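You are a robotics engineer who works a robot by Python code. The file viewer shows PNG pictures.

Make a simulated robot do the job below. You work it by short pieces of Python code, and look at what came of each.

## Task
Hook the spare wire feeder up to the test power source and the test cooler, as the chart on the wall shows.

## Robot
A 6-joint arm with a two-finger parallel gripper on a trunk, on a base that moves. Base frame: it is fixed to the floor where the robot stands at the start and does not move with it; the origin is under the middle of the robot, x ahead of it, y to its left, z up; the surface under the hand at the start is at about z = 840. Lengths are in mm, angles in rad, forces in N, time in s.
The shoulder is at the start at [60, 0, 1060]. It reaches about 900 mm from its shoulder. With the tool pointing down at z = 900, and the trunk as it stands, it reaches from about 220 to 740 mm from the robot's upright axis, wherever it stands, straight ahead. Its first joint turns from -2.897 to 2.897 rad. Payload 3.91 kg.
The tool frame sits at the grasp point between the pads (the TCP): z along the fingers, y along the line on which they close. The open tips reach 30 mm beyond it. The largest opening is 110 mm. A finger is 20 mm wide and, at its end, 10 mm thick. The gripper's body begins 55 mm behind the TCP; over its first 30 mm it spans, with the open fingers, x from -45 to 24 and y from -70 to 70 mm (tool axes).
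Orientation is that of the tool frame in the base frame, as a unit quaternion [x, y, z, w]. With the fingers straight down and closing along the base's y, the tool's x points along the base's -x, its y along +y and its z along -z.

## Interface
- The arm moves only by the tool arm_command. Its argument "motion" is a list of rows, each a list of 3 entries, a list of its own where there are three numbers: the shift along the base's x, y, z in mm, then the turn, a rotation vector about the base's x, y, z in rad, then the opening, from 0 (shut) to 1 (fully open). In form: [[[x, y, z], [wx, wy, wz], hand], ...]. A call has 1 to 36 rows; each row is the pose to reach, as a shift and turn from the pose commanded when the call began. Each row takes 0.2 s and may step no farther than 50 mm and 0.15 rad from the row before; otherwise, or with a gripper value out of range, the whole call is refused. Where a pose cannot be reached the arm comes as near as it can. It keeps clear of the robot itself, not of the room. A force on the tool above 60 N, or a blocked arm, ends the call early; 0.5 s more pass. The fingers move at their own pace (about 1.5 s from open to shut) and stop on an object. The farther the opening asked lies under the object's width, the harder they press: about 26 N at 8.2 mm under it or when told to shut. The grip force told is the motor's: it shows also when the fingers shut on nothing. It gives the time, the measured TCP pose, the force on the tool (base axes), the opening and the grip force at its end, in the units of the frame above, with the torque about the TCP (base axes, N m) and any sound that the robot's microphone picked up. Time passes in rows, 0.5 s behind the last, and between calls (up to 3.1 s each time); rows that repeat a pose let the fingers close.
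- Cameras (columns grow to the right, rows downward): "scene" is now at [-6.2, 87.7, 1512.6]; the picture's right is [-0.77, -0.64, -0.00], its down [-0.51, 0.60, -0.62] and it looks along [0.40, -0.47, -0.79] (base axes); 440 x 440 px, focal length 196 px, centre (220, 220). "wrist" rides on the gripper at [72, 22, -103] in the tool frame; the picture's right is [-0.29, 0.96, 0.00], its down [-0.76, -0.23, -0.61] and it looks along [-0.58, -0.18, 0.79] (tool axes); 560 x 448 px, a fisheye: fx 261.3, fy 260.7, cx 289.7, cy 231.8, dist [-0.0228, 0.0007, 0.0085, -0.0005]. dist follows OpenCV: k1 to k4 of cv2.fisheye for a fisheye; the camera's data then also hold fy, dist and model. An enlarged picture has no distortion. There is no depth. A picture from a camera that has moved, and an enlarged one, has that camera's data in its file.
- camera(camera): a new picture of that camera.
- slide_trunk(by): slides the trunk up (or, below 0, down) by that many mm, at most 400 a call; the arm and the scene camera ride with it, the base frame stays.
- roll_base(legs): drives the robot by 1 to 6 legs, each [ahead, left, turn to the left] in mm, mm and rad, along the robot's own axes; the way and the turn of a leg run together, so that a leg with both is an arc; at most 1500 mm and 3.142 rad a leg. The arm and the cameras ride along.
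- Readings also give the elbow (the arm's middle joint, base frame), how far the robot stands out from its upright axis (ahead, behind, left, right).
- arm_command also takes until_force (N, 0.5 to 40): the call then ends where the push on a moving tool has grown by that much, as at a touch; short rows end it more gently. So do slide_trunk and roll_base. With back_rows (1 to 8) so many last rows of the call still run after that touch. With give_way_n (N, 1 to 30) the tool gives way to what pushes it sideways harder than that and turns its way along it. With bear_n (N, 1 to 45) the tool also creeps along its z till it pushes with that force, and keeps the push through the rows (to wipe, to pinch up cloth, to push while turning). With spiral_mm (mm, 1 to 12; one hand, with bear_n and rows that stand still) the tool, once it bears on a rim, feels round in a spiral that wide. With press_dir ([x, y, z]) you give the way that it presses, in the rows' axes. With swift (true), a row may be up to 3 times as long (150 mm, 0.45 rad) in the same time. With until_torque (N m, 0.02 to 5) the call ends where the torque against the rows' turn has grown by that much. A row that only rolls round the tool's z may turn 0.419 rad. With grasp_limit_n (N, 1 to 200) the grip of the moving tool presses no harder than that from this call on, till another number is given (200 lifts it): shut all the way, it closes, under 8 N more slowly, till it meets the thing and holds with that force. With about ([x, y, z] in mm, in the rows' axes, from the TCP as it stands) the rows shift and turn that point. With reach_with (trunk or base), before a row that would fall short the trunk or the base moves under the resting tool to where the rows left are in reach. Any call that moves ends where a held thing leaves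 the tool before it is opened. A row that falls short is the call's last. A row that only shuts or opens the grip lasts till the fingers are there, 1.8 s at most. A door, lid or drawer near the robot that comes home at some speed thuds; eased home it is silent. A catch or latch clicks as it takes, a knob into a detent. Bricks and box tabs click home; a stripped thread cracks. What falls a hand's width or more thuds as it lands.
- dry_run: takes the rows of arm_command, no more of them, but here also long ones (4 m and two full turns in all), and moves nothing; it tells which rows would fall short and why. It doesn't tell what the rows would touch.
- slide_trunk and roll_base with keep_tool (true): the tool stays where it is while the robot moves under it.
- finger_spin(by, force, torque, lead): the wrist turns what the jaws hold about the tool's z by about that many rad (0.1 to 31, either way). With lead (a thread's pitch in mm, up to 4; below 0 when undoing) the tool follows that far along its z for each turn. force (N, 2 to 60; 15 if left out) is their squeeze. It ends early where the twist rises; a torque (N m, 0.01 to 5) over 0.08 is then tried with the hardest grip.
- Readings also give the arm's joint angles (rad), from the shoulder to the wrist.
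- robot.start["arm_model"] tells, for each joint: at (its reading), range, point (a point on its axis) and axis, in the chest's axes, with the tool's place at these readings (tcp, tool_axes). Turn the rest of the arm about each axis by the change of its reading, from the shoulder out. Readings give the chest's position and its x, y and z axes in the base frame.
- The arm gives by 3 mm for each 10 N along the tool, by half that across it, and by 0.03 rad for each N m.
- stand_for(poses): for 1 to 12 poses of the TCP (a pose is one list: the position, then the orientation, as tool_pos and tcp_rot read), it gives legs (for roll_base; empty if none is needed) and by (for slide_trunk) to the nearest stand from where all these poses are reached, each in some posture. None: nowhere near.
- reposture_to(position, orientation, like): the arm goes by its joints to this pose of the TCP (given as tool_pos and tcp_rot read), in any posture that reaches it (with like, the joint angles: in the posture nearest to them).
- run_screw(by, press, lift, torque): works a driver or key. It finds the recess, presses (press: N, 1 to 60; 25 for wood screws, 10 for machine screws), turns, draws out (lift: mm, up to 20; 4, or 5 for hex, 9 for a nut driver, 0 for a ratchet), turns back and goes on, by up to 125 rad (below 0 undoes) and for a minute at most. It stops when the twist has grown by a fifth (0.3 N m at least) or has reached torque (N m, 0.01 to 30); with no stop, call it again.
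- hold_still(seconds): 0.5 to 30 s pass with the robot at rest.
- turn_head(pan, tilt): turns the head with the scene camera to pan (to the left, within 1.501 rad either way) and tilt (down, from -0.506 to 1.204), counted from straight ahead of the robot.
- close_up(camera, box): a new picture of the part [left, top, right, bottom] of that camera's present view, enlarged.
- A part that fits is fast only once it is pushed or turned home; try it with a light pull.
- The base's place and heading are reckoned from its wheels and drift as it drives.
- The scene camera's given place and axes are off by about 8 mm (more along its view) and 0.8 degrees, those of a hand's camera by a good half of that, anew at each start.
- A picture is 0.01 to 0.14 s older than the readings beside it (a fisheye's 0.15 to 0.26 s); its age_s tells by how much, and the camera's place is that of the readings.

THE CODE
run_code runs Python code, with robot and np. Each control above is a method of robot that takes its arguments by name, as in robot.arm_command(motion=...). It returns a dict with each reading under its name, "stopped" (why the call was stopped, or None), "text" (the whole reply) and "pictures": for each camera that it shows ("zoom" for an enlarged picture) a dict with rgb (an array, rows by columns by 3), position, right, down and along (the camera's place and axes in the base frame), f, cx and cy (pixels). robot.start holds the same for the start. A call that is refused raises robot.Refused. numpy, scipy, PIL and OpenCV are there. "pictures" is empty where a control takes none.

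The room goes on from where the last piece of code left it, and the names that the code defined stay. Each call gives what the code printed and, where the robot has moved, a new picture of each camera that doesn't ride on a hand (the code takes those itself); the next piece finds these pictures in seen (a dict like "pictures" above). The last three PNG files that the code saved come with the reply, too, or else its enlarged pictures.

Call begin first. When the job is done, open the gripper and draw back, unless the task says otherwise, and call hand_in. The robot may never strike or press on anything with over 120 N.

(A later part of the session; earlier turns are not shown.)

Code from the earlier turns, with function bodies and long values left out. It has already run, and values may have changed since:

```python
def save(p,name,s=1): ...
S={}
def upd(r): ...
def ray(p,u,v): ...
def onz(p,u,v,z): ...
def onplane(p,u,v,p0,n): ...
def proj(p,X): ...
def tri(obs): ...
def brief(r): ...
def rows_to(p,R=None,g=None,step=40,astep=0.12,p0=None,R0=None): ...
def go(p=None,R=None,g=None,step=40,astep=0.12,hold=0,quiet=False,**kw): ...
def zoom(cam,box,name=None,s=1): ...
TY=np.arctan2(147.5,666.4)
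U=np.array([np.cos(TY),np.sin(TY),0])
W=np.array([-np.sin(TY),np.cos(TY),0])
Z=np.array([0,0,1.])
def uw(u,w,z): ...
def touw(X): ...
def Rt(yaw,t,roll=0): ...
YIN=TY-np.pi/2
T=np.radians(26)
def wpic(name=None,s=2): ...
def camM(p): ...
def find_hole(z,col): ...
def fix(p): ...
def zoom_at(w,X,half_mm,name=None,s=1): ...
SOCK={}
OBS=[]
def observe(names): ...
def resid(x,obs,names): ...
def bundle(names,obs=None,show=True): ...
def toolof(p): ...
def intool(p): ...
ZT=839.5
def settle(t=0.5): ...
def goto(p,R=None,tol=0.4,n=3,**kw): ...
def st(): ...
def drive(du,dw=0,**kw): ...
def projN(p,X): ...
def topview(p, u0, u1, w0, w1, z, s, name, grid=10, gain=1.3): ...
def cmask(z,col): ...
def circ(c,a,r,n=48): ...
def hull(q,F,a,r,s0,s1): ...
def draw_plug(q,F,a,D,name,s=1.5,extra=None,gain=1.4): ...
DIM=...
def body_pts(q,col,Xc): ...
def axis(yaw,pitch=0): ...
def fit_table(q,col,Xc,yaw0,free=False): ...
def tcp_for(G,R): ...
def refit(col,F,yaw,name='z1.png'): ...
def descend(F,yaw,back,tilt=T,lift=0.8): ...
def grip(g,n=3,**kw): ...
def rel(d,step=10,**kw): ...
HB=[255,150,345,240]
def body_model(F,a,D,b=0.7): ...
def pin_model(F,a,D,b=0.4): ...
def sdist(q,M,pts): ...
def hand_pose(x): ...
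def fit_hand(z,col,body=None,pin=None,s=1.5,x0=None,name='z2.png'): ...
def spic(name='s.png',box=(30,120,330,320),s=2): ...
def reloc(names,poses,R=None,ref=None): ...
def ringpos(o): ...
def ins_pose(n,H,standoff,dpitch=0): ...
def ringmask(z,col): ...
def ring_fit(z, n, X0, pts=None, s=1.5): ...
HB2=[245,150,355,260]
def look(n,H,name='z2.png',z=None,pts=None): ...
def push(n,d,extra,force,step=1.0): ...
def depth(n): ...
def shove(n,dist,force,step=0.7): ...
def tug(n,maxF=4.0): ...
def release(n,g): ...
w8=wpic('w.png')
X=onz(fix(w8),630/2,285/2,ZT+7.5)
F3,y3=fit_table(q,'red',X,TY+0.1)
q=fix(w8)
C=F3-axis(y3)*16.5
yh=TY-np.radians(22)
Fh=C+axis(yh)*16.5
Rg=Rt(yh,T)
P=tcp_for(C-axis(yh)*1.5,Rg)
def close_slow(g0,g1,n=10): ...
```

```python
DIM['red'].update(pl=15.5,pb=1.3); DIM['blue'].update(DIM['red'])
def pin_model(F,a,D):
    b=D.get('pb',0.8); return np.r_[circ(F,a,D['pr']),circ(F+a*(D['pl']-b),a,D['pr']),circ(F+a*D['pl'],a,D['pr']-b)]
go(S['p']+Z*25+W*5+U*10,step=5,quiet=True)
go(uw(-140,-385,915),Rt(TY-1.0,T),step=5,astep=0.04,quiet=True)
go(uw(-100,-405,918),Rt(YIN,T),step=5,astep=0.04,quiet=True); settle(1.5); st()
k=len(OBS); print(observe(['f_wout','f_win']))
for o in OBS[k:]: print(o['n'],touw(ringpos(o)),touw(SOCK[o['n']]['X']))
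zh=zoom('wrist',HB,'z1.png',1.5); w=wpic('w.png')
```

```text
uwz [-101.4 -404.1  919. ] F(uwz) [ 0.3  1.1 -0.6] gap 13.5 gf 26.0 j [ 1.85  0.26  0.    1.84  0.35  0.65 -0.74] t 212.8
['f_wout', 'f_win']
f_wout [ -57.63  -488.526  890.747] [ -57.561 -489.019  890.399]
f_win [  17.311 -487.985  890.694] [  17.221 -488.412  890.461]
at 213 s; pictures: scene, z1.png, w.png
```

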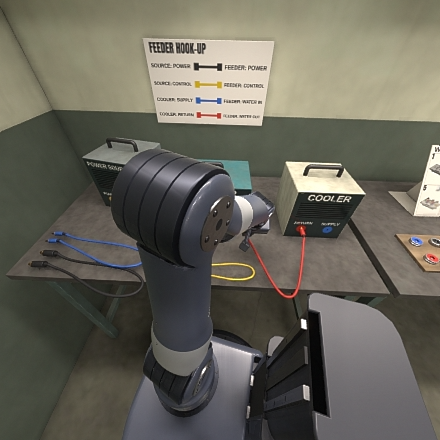

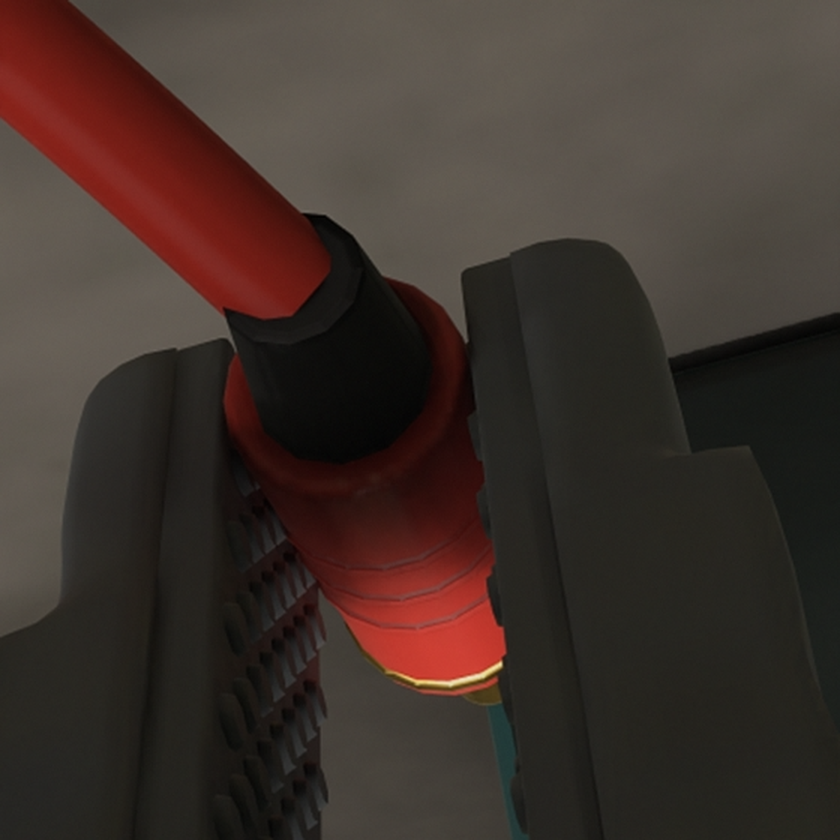

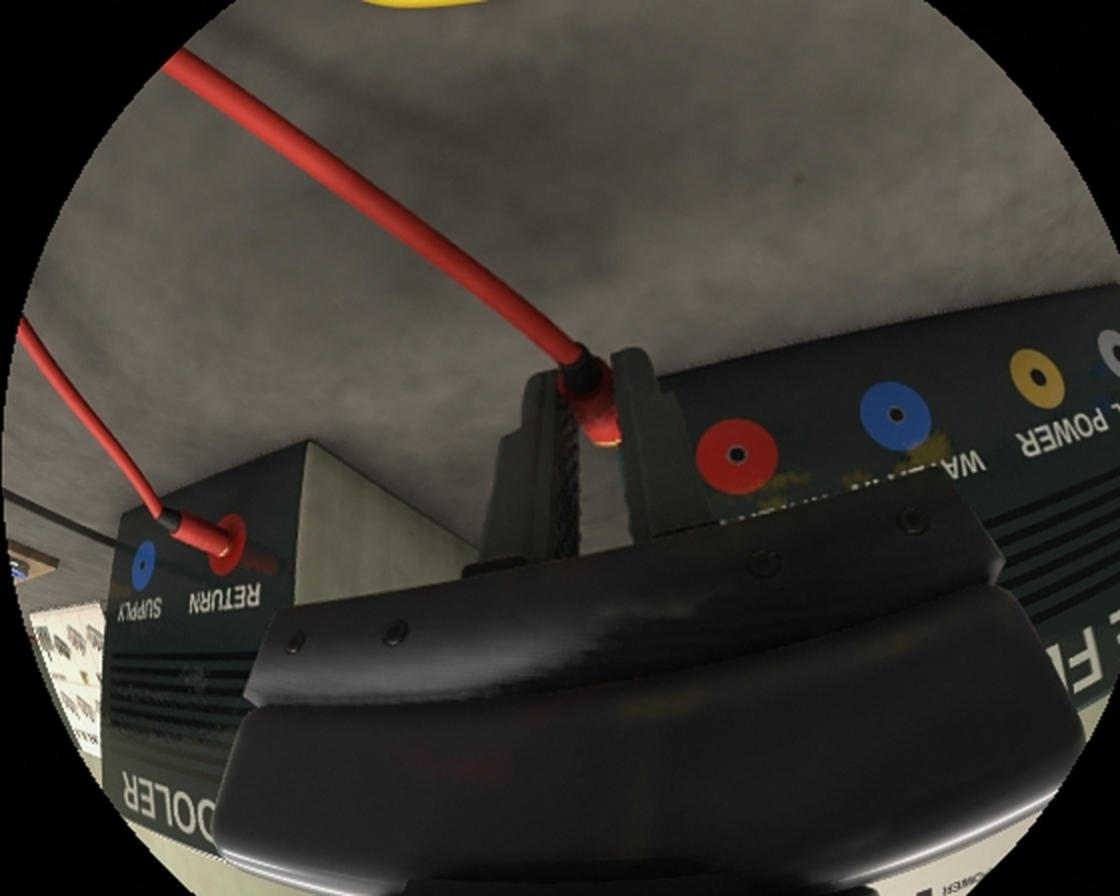

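```python
HR=fit_hand(zh,'red',body=[(224,402),(228,375),(236,438),(290,538),(345,620),(385,675),(415,691),(450,696),(485,689),(410,286),(435,304),(462,340),(390,279)],pin=[(485,705),(470,701),(498,702)],name='z1.png')
def lineup(n,H,dpitch=0,so=12):
    P,R=ins_pose(n,H,30,dpitch); go(P,R,step=6,astep=0.04,quiet=True)
    P,R=ins_pose(n,H,so,dpitch); goto(P,R,step=4,tol=0.8,n=2); settle(); st()
    return look(n,H)
d=lineup('f_wout',HR)
```

```text
centre [-3.762  0.003 26.518] pitch 31.6 yaw 0.3 front [-17.821   0.097  35.154] tip [-31.029   0.185  43.265] rms 1.15
uwz [ -57.3 -427.9  911.2] F(uwz) [-0.2  0.6 -1.2] gap 13.5 gf 26.0 j [ 1.73  0.26  0.    1.9   0.4   0.49 -0.68] t 218.7
ring inliers 127 of 835
hole-tip: side(+u) 0.30  up -0.56  standoff 11.80  hole at [ -57.167 -488.163  889.819]
at 219 s; pictures: scene, z1.png, z2.png
```

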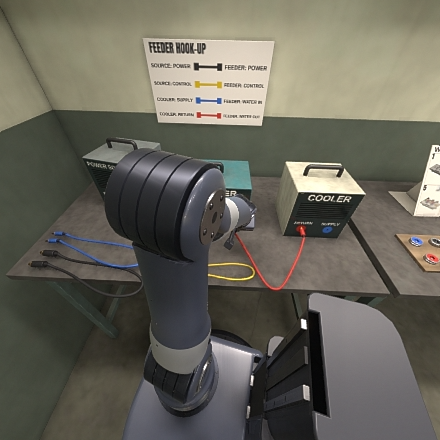

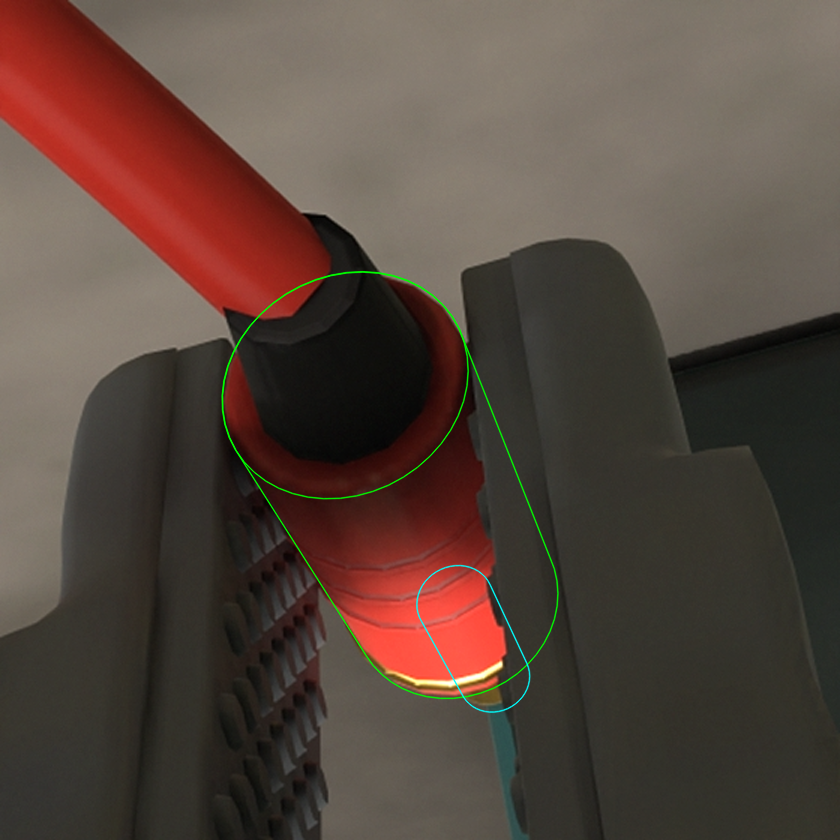

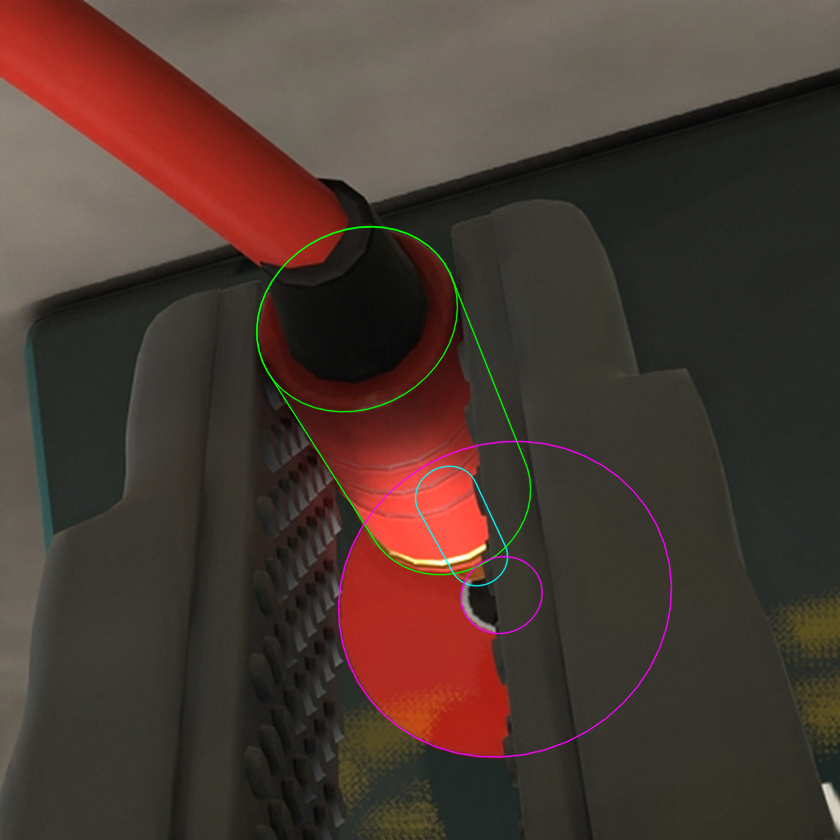

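```python
r=push('f_wout',d,15,8)
if depth('f_wout')[0]>5:
    r=shove('f_wout',9,20)
z=zoom('wrist',HB2,'z2.png',1.5)
```

```text
["stopped in row 20: the force on the tool changed by as much as was asked; the commanded pose now lies on the row's line, as far along as the tool got"]
uwz [ -57.1 -449.8  911.7] F(uwz) [1.1 0.3 1.6] gap 13.5 gf 26.3 j [ 1.7   0.31  0.    1.84  0.38  0.5  -0.64] t 223.2
pin depth [10.08 -0.02  1.06]
['mean force: [-3.48, 12.71, 2.89]']
uwz [ -56.8 -453.6  912.5] F(uwz) [-0.9 11.7  3.3] gap 13.5 gf 26.3 j [ 1.7   0.32  0.    1.82  0.36  0.51 -0.61] t 226.3
pin depth [13.83  0.27  1.86]
at 226 s; pictures: scene, z2.png
```

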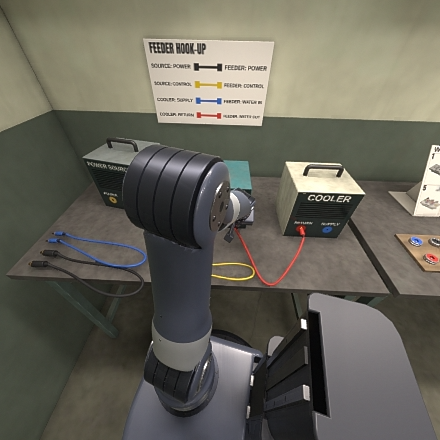

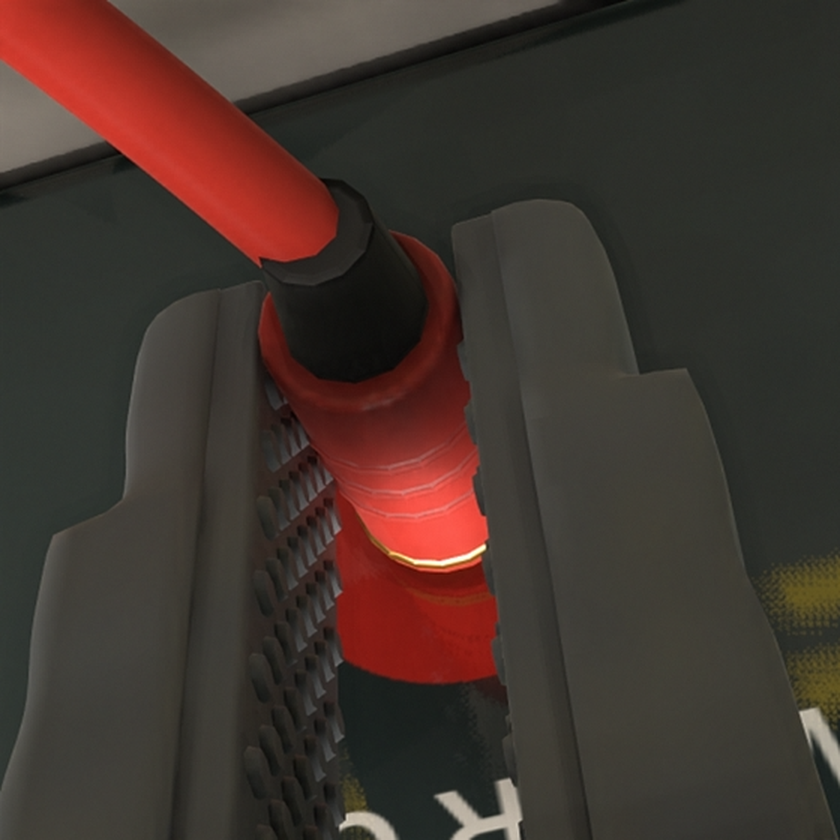

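```python
r=shove('f_wout',4,14)
z=zoom('wrist',HB2,'z2.png',1.5)
```

```text
['mean force: [-5.17, 17.35, 3.94]', 'heard: snap']
uwz [ -57.  -455.5  912.2] F(uwz) [-2.4 17.6  3.7] gap 13.5 gf 25.7 j [ 1.7   0.33  0.    1.81  0.35  0.52 -0.6 ] t 228.1
pin depth [15.82  0.04  1.56]
at 228 s; pictures: scene, z2.png
```

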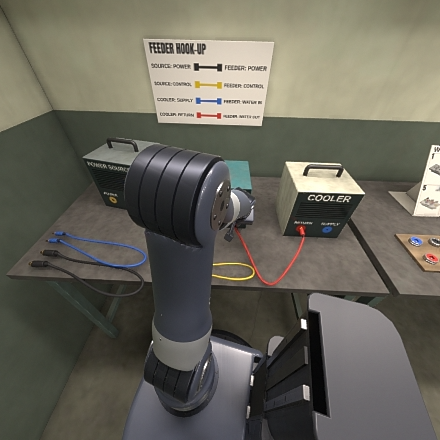

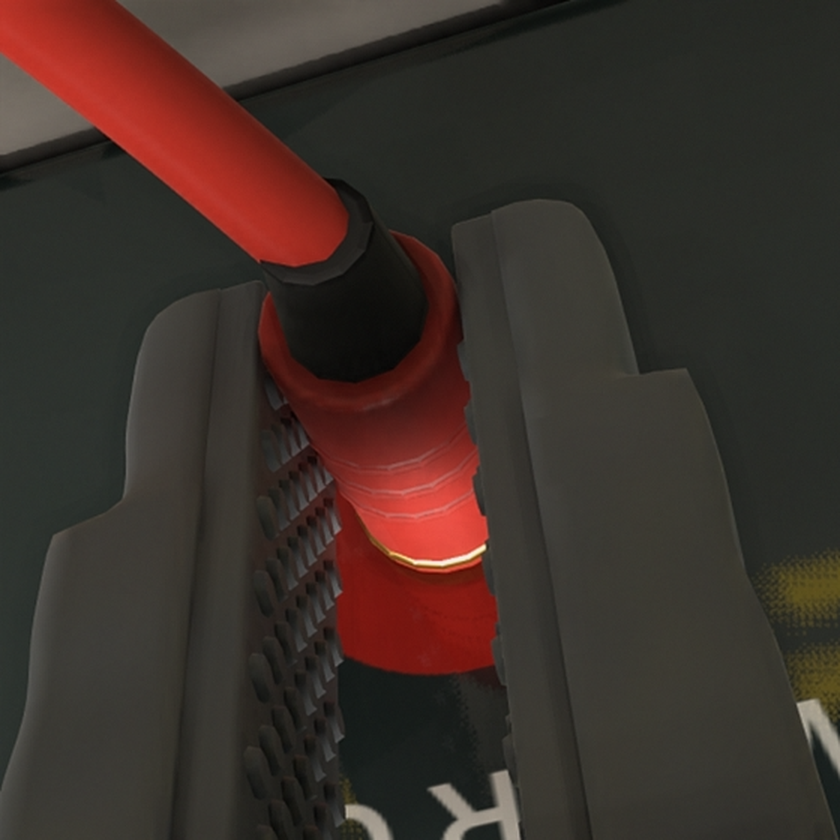

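```python
S['d0']=depth('f_wout')[0]; tug('f_wout'); release('f_wout',0.3)
go(uw(-175,-410,975),Rt(YIN,np.radians(5)),step=25,hold=2,quiet=True); settle()
w8=wpic('w.png')
z=zoom_at(w8,SOCK['c_ret']['X']+W*15,40,'z1.png',1.2)
z=zoom_at(w8,SOCK['f_wout']['X']+W*15,40,'z2.png',1.2)
```

```text
13.1 15.73  | 9.8 15.73  | 8.1 15.63  | 5.6 15.63  | 1.3 15.51  | -1.1 15.47  | -3.7 15.39  | -4.2 15.39  | 
uwz [ -57.9 -456.2  909.3] F(uwz) [ 0.5 -0.1 -0.6] gap 32.7 gf 0.0 j [ 1.7   0.33  0.    1.82  0.36  0.5  -0.62] t 235.5
uwz [ -55.9 -429.5  964.3] F(uwz) [-0.5  0.3  0.1] gap 32.7 gf 0.1 j [ 1.72  0.18  0.    1.81  0.3   0.66 -0.56] t 237.2
at 239 s; pictures: scene, w.png, z1.png, z2.png
```

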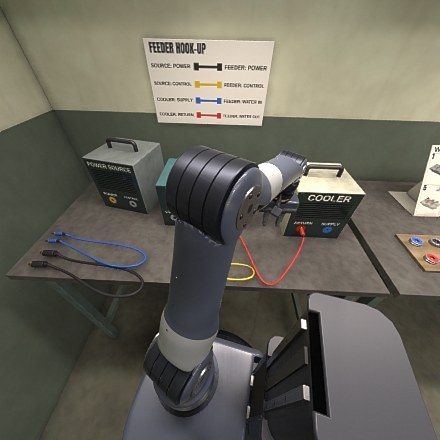

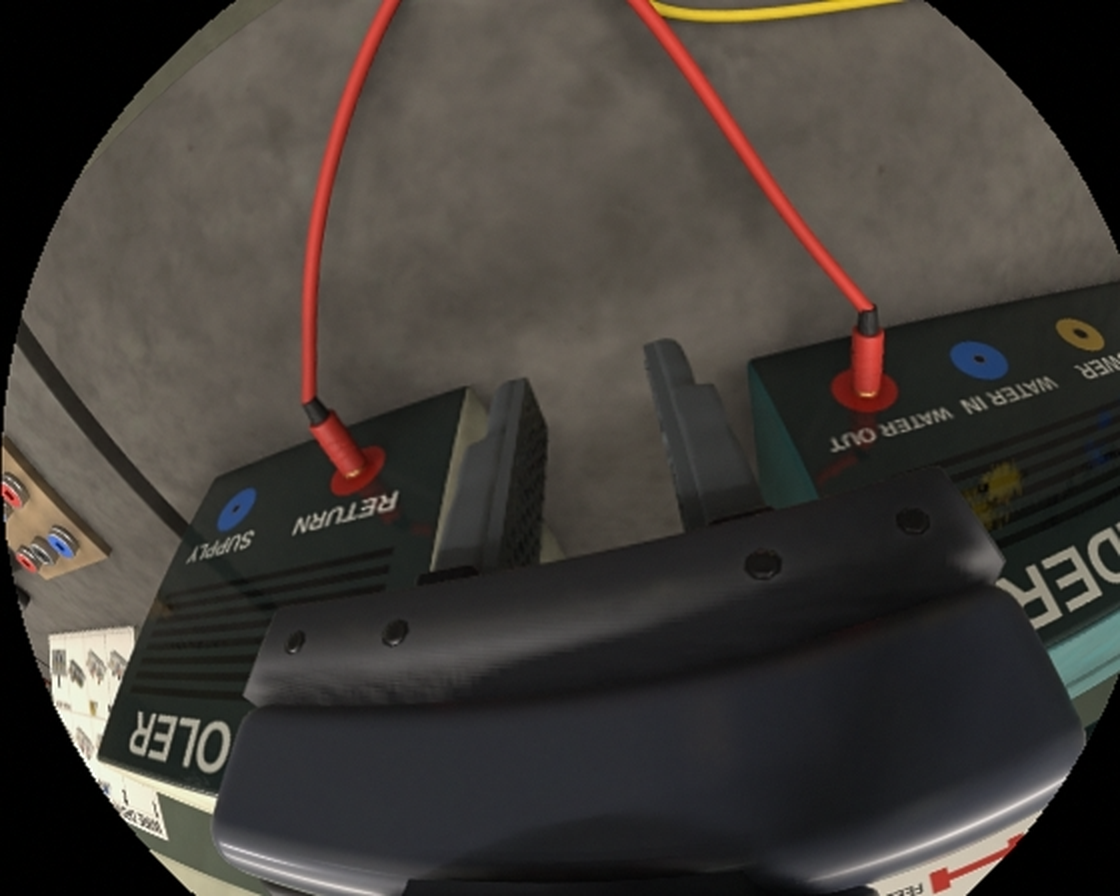

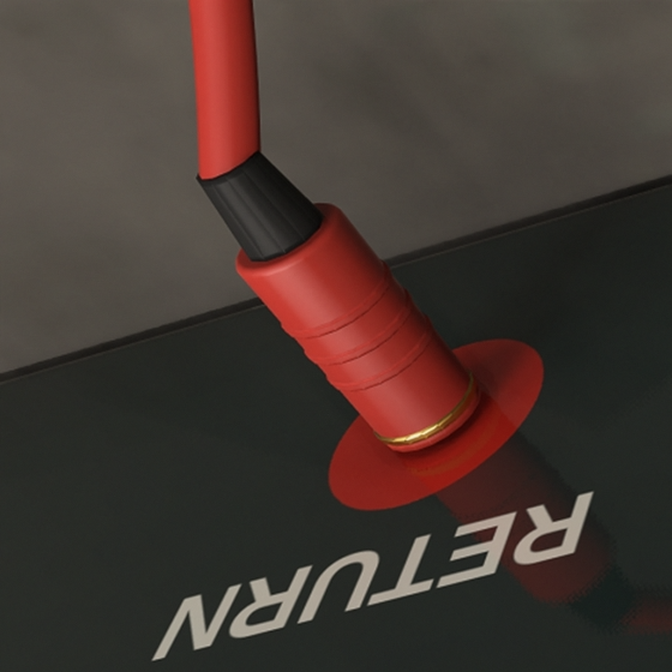

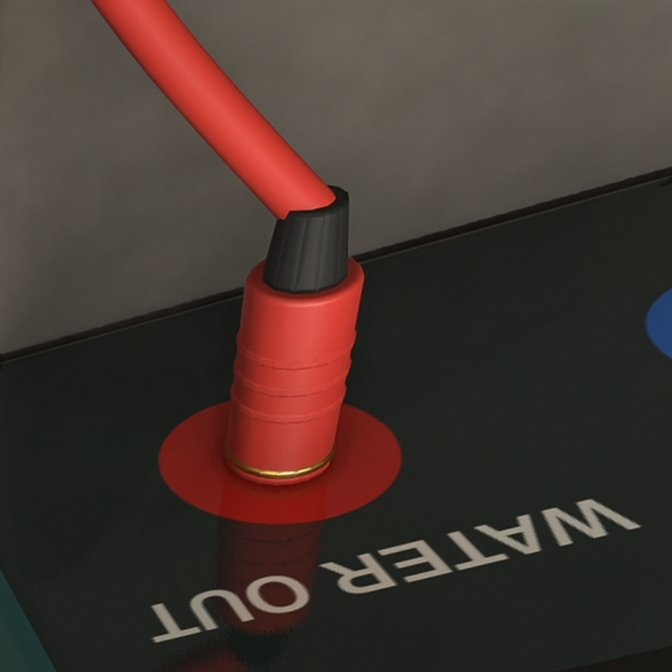

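```python
def seat(n,col,name,w=None):
    w=wpic() if w is None else w; so=SOCK[n]; z=zoom_at(w,so['X']+so['n']*14,36); q=fix(z); tp,tR=toolof(z)
    x,nt=ring_fit(z,n,tR.inv().apply(so['X']-tp))
    draw_plug(intool(z),x,-nt,DIM[col],name,extra=[circ(x,nt,so['Rr'])]); return z,x,nt
_=seat('c_ret','red','z1.png',w8); _=seat('f_wout','red','z2.png',w8)
```

```text
ring inliers 162 of 836
ring inliers 162 of 882
at 239 s; pictures: z1.png, z2.png
```

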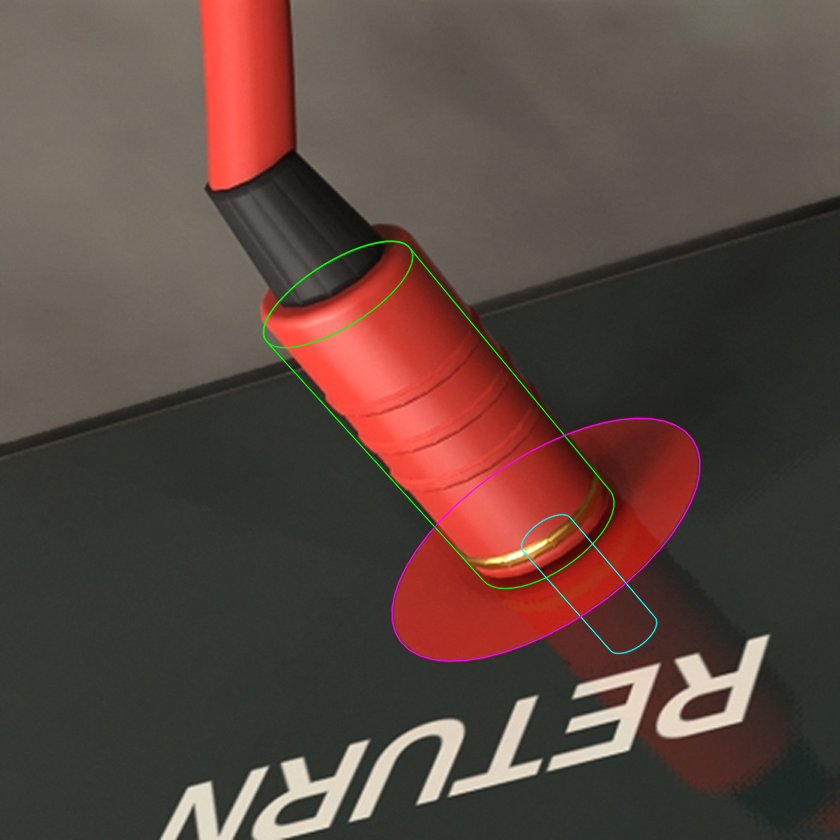

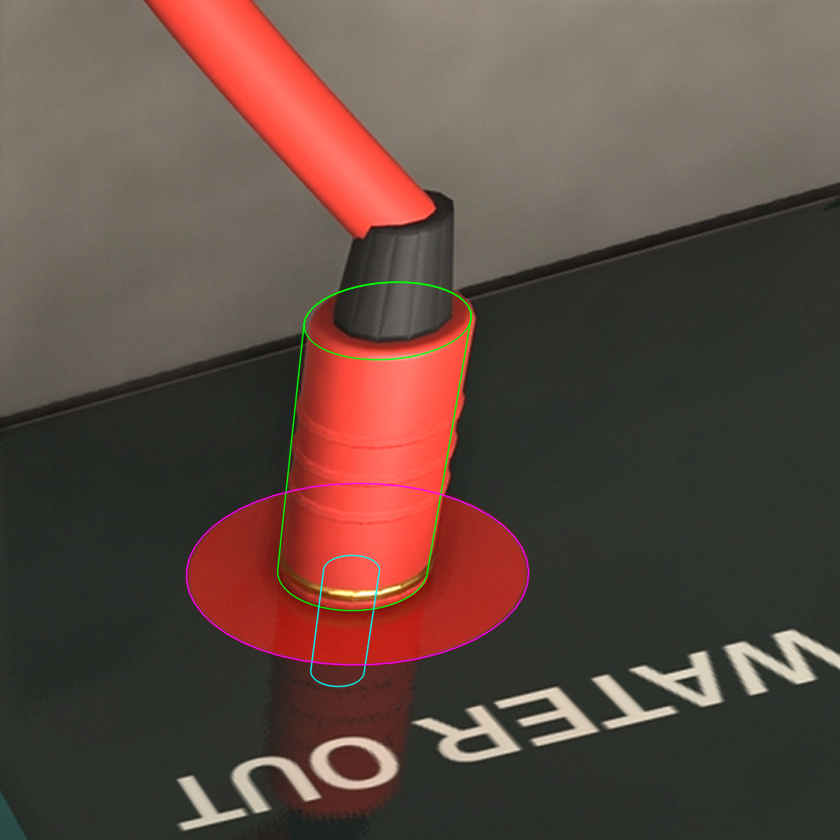

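```python
def regrip(n,back,g,tilt=np.radians(30),gz=24):
    so=SOCK[n]; f=-so['n']; R=Rt(np.arctan2(f[1],f[0]),tilt); P=so['X']+so['n']*back-R.apply([0,0,gz])
    go(P+Z*60+so['n']*20,R,g=g,step=20,quiet=True); goto(P+Z*25+so['n']*5,R,step=8,tol=1,n=1); goto(P,R,step=5,tol=0.7,n=2); st()
    return P
P=regrip('c_ret',22,0.28)
zoom('wrist',HB2,'z1.png',1.2)
close_slow(0.28,0.1,6); grip(0.0)
S['face']=S['p'].copy()
r=shove('c_ret',9,20)
z=zoom('wrist',HB2,'z2.png',1.5)
```

```text
uwz [-312.3 -423.2  910.3] F(uwz) [-0.3  0.5 -0.4] gap 30.9 gf 0.1 j [ 2.24  0.62  0.    1.36  0.53  0.87 -1.18] t 247.9
uwz [-312.1 -424.5  910.3] F(uwz) [ 3.2 -0.2  0.2] gap 13.7 gf 25.9 j [ 2.24  0.62  0.    1.37  0.54  0.87 -1.18] t 250.3
['mean force: [-0.29, 18.68, 0.46]']
uwz [-311.2 -426.   910.3] F(uwz) [ 3.9 17.2 -0.5] gap 13.7 gf 26.2 j [ 2.23  0.63  0.    1.35  0.51  0.89 -1.15] t 253.5
pin depth [1.53 0.89 0.  ]
at 254 s; pictures: scene, z1.png, z2.png
```

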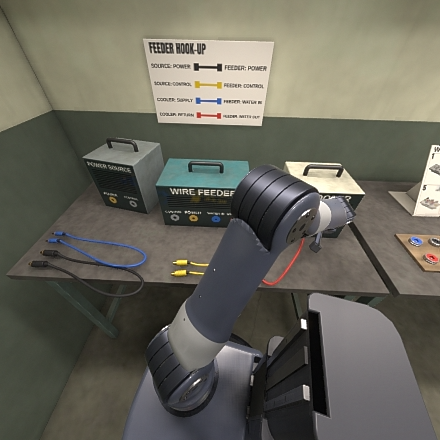

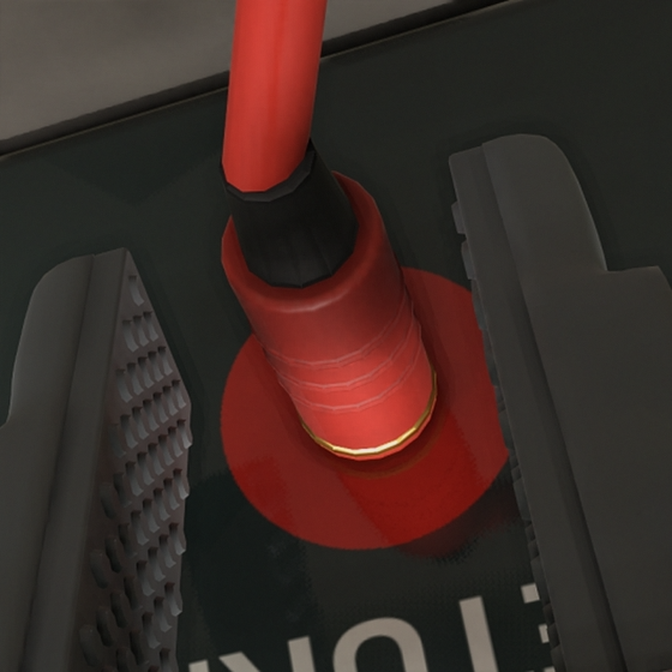

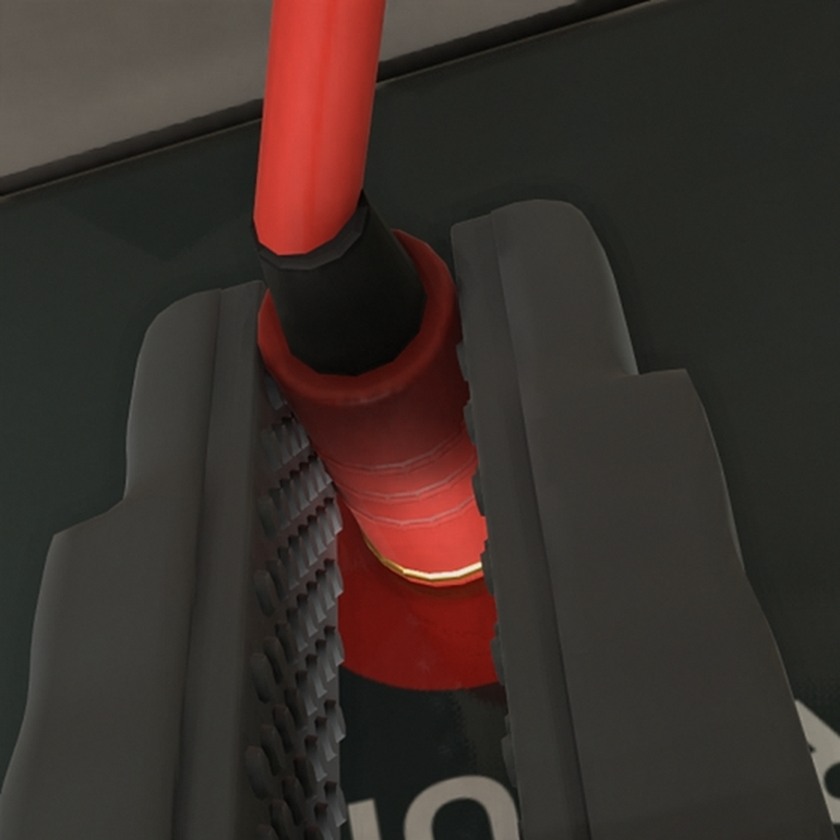

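```python
S['d0']=depth('c_ret')[0]; tug('c_ret'); release('c_ret',0.3)
go(uw(-175,-410,975),Rt(YIN,np.radians(5)),step=25,hold=2,quiet=True); settle()
_=seat('c_ret','red','z1.png')
go(uw(100,-370,1020),Rt(YIN+0.6,np.radians(15)),g=0.28,quiet=True)
drive(120)
Rg=Rt(TY,T)
go(uw(420,-380,1010),Rg,quiet=True)
goto(uw(590,-395,950),Rg,tol=2); st()
w5=wpic('w.png')
```

```text
17.8 1.53  | 12.9 1.53  | 8.5 1.43  | 3.8 1.35  | 2.7 1.26  | 1.3 1.2  | 1.1 1.2  | -1.5 1.2  | -2.5 1.11  | -4.5 0.8  | 
uwz [-311.9 -424.4  910.9] F(uwz) [ 0.2 -0.  -0.1] gap 32.6 gf 0.0 j [ 2.24  0.62  0.    1.36  0.53  0.87 -1.18] t 262.3
uwz [-312.2 -398.8  966.9] F(uwz) [ 0.8 -0.1  0.2] gap 32.6 gf 0.0 j [ 2.28  0.52  0.    1.35  0.5   1.   -1.14] t 263.9
ring inliers 163 of 802
None [120.7, 26.6, -0.001]
uwz [ 590.8 -393.8  949.4] F(uwz) [0.7 0.5 0.1] gap 30.8 gf 0.0 j [ 0.66  0.6   0.    1.26  0.4   1.02 -1.04] t 275.7
at 276 s; pictures: scene, z1.png, w.png
```

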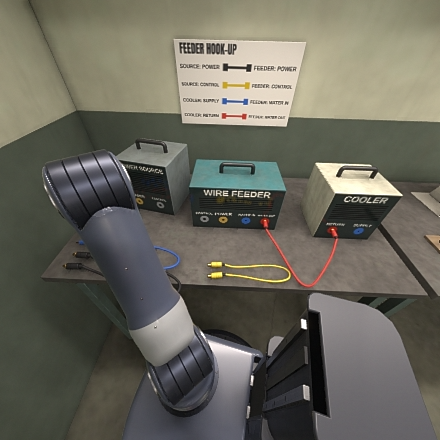

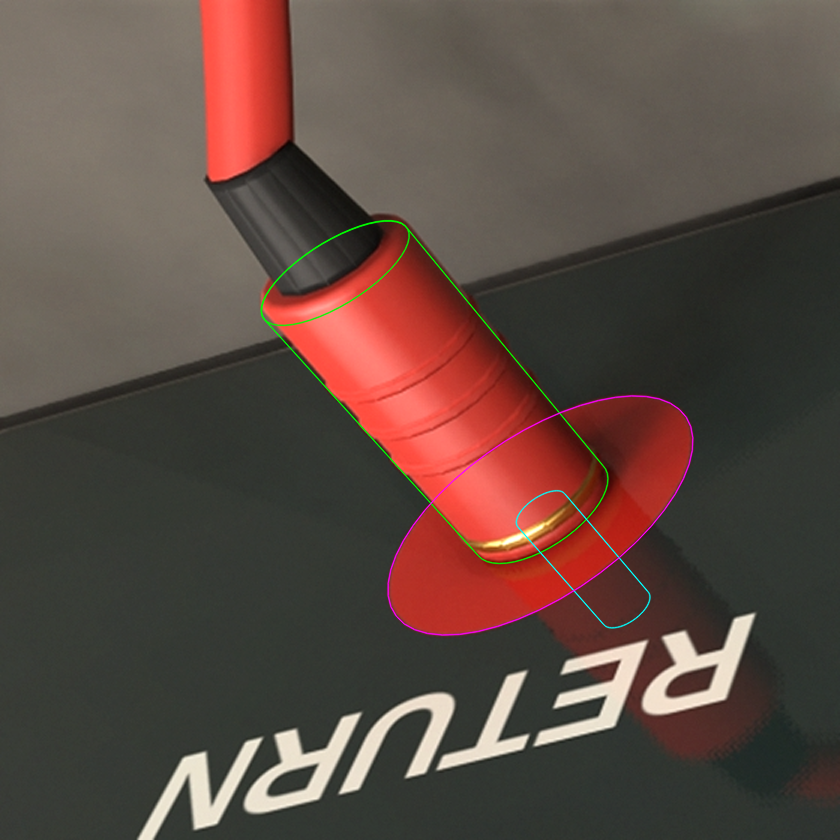

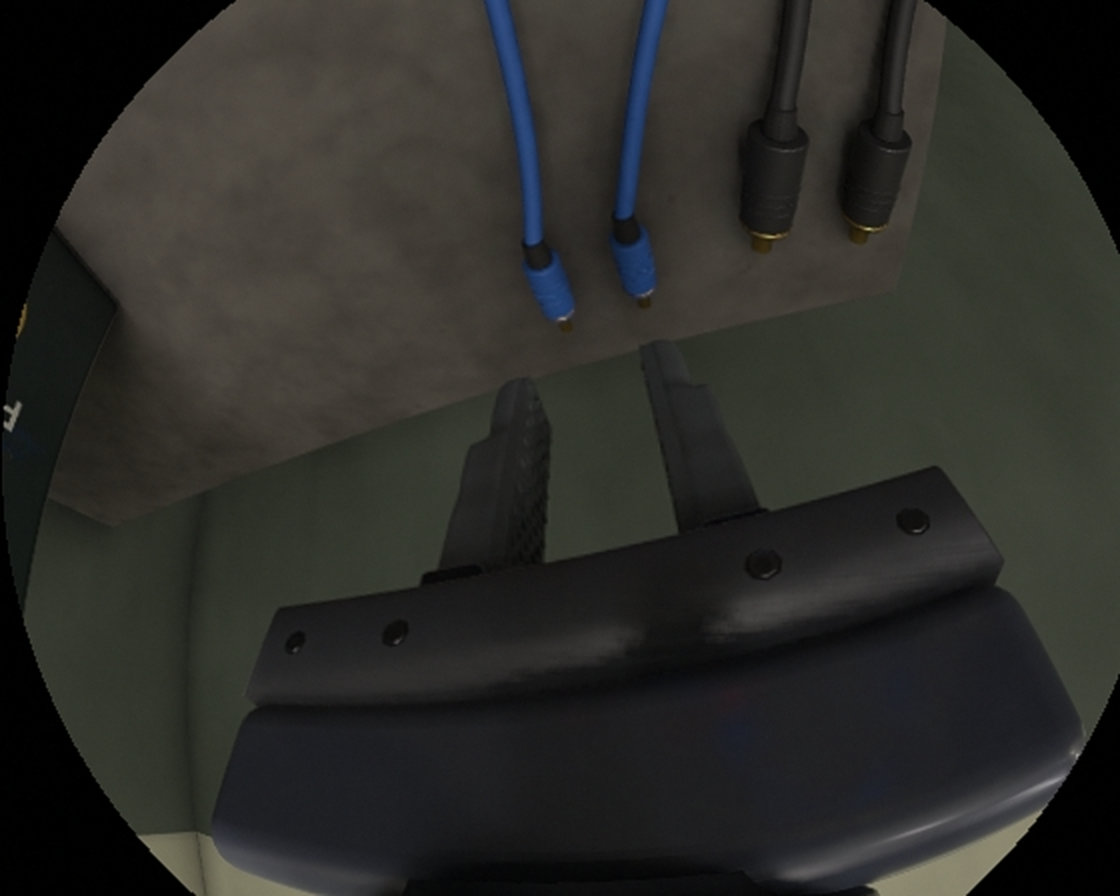

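```python
X=onz(fix(w5),550/2,288/2,ZT+7.5); print(touw(X))
q=fix(zoom_at(w5,X,32)); Fb,yb=fit_table(q,'blue',X,TY)
def hover(F,yaw,back,g,h=42,tilt=T):
    R=Rt(yaw,tilt); G=F-axis(yaw)*back; G[2]=ZT+7; goto(tcp_for(G,R)+Z*h,R,g=g,tol=1.5,n=1,step=20); settle(); st()
hover(Fb,yb,20,0.26)
Fb,yb=refit('blue',Fb,yb)
descend(Fb,yb,20)
w=wpic('w.png')
close_slow(0.26,0.1,5); grip(0.0)
zh=zoom('wrist',HB,'z2.png',1.5)
```

```text
[ 628.734 -408.593  847.   ]
blue front [ 644.647 -408.731  847.   ] yaw -2.2 [] rms 3.43
uwz [ 611.9 -406.7  913.6] F(uwz) [ 0.3 -0.4  0.4] gap 29.0 gf 0.1 j [ 0.64  0.7   0.    1.21  0.4   0.95 -1.  ] t 278.8
blue front [ 646.56  -407.779  847.   ] yaw -2.2 [] rms 3.19
{'stopped': "stopped in row 13: the force on the tool changed by as much as was asked; the commanded pose now lies on the row's line, as far along as the tool got", 'clock': 285.9, 'tool_pos': [688.1, -262.9, 870.2], 'tcp_rot': [-0.086, 0.97, 0.022, 0.225], 'contact_force': [1.8, -0.3, 1.5], 'torque': [-0.01, -0.03, -0.01], 'finger_gap': 29.1, 'grasp_force': 0.0, 'joint angles': [0.63, 0.75, 0.0, 1.258, 0.438, 0.859, -1.051]}
uwz [ 615.  -405.4  870.2] F(uwz) [ 1.7 -0.7  1.5] gap 29.1 gf 0.0 j [ 0.63  0.75  0.    1.26  0.44  0.86 -1.05] t 285.9
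touch offset -0.5674392500774275
uwz [ 615.8 -406.   871.5] F(uwz) [-0.1  0.8 -0.2] gap 29.0 gf 0.1 j [ 0.63  0.75  0.    1.25  0.44  0.86 -1.06] t 287.3
lateral err [-1.262  0.637 -0.2  ]
uwz [ 615.3 -404.6  873.5] F(uwz) [-1.2  0.4  1.7] gap 13.4 gf 26.5 j [ 0.63  0.75  0.    1.26  0.44  0.86 -1.06] t 289.8
at 290 s; pictures: scene, z1.png, w.png, z2.png
```

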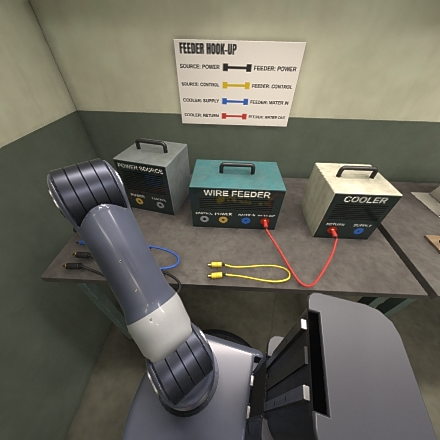

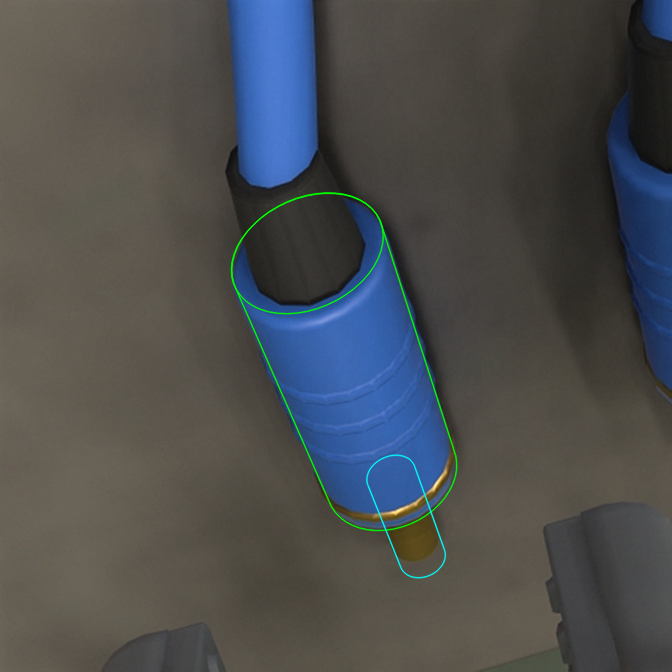

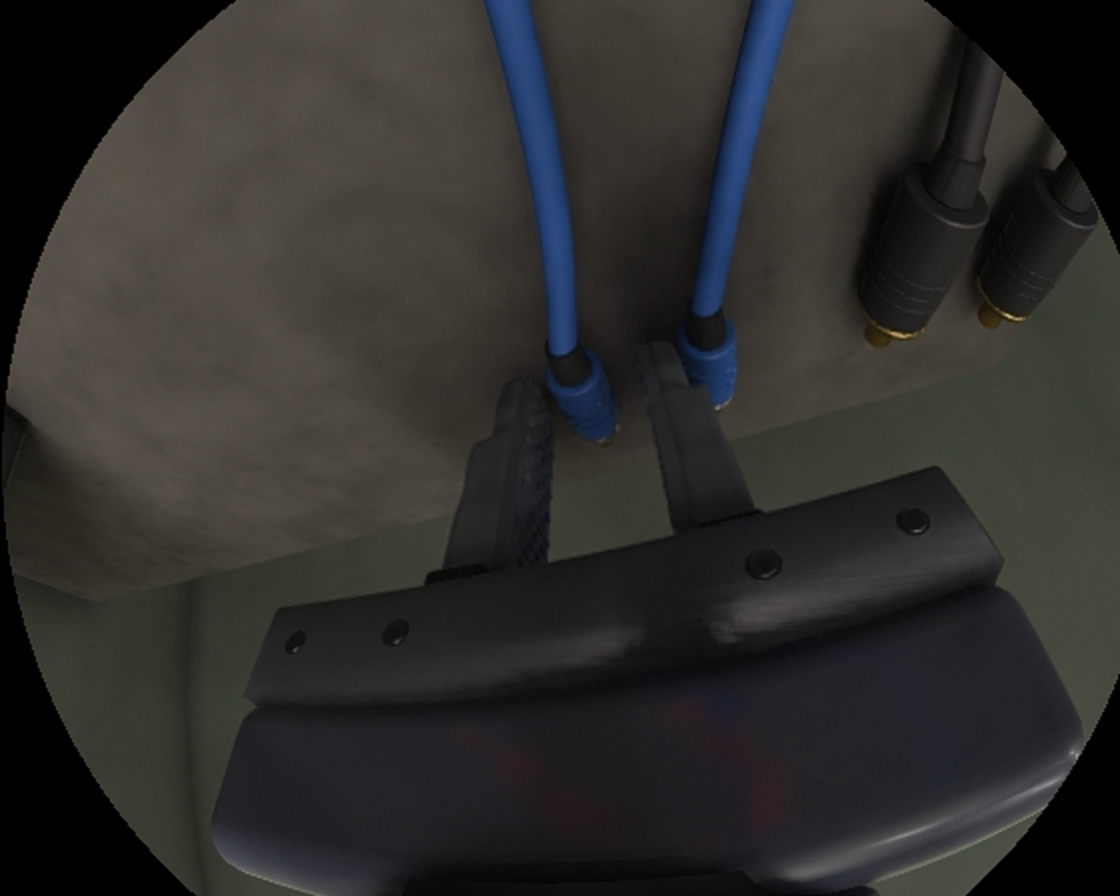

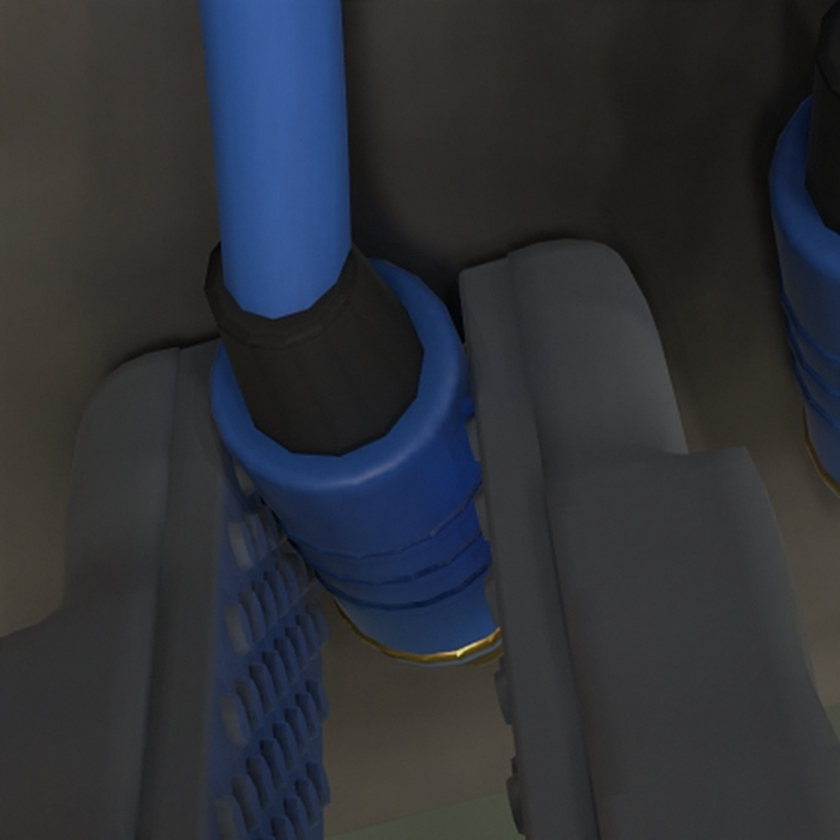

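```python
go(uw(600,-415,960),Rt(TY,T),step=8,quiet=True)
go(uw(560,-445,1080),Rt(TY-0.1,np.radians(35)),step=8,astep=0.04,quiet=True); settle(1); st()
spic('z1.png',box=(30,170,250,330)); w=wpic('w.png',1.5)
```

```text
uwz [ 560.6 -446.9 1079.6] F(uwz) [-0.1 -0.6 -0.9] gap 13.4 gf 26.1 j [ 0.8   0.53  0.    1.01  0.51  1.24 -1.  ] t 297.6
at 298 s; pictures: scene, z1.png, w.png
```

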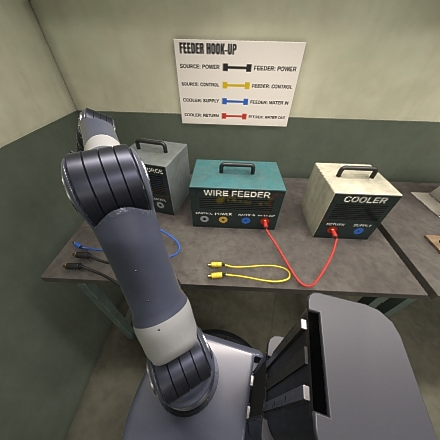

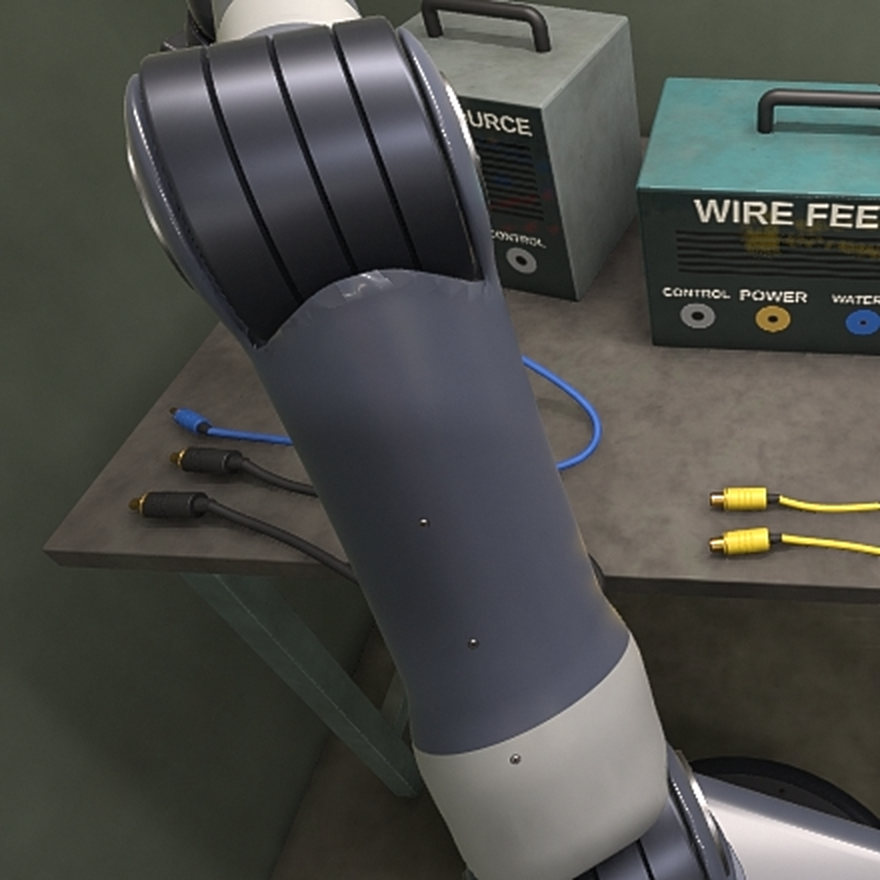

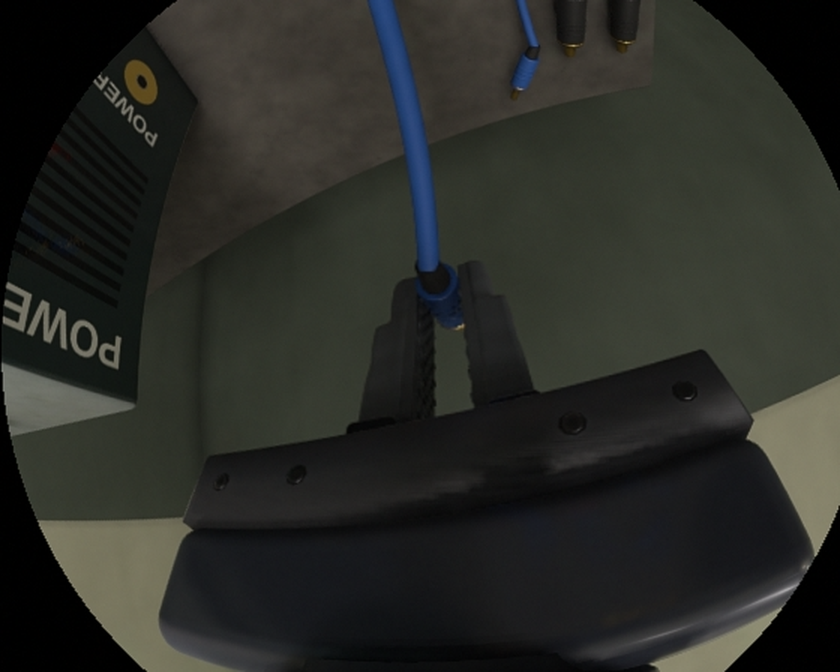

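```python
go(uw(555,-460,1130),Rt(TY-0.2,np.radians(52)),step=8,astep=0.04,quiet=True)
for i in range(4): r=upd(robot.slide_trunk(by=50))
settle(1); st()
spic('z1.png',box=(50,170,270,350))
print(robot.dry_run(motion=rows_to(uw(480,-475,1420),Rt(TY-0.4,np.radians(65))))['text'])
go(uw(480,-475,1420),Rt(TY-0.4,np.radians(65)),step=6,astep=0.04,quiet=True); settle(1); st()
spic('z2.png',box=(50,170,270,350)); w=wpic('w.png',1.5)
```

```text
uwz [ 554.6 -458.6 1330.3] F(uwz) [-0.4  0.5 -0.5] gap 13.4 gf 25.9 j [ 0.87  0.44  0.    1.11  0.77  1.07 -1.09] t 305.6
every row is in reach
uwz [ 481.  -476.2 1420.6] F(uwz) [ 0.1 -0.7 -0.9] gap 13.4 gf 25.9 j [ 1.04  0.28  0.    1.17  0.96  1.   -1.11] t 311.3
at 312 s; pictures: scene, z1.png, z2.png, w.png
```

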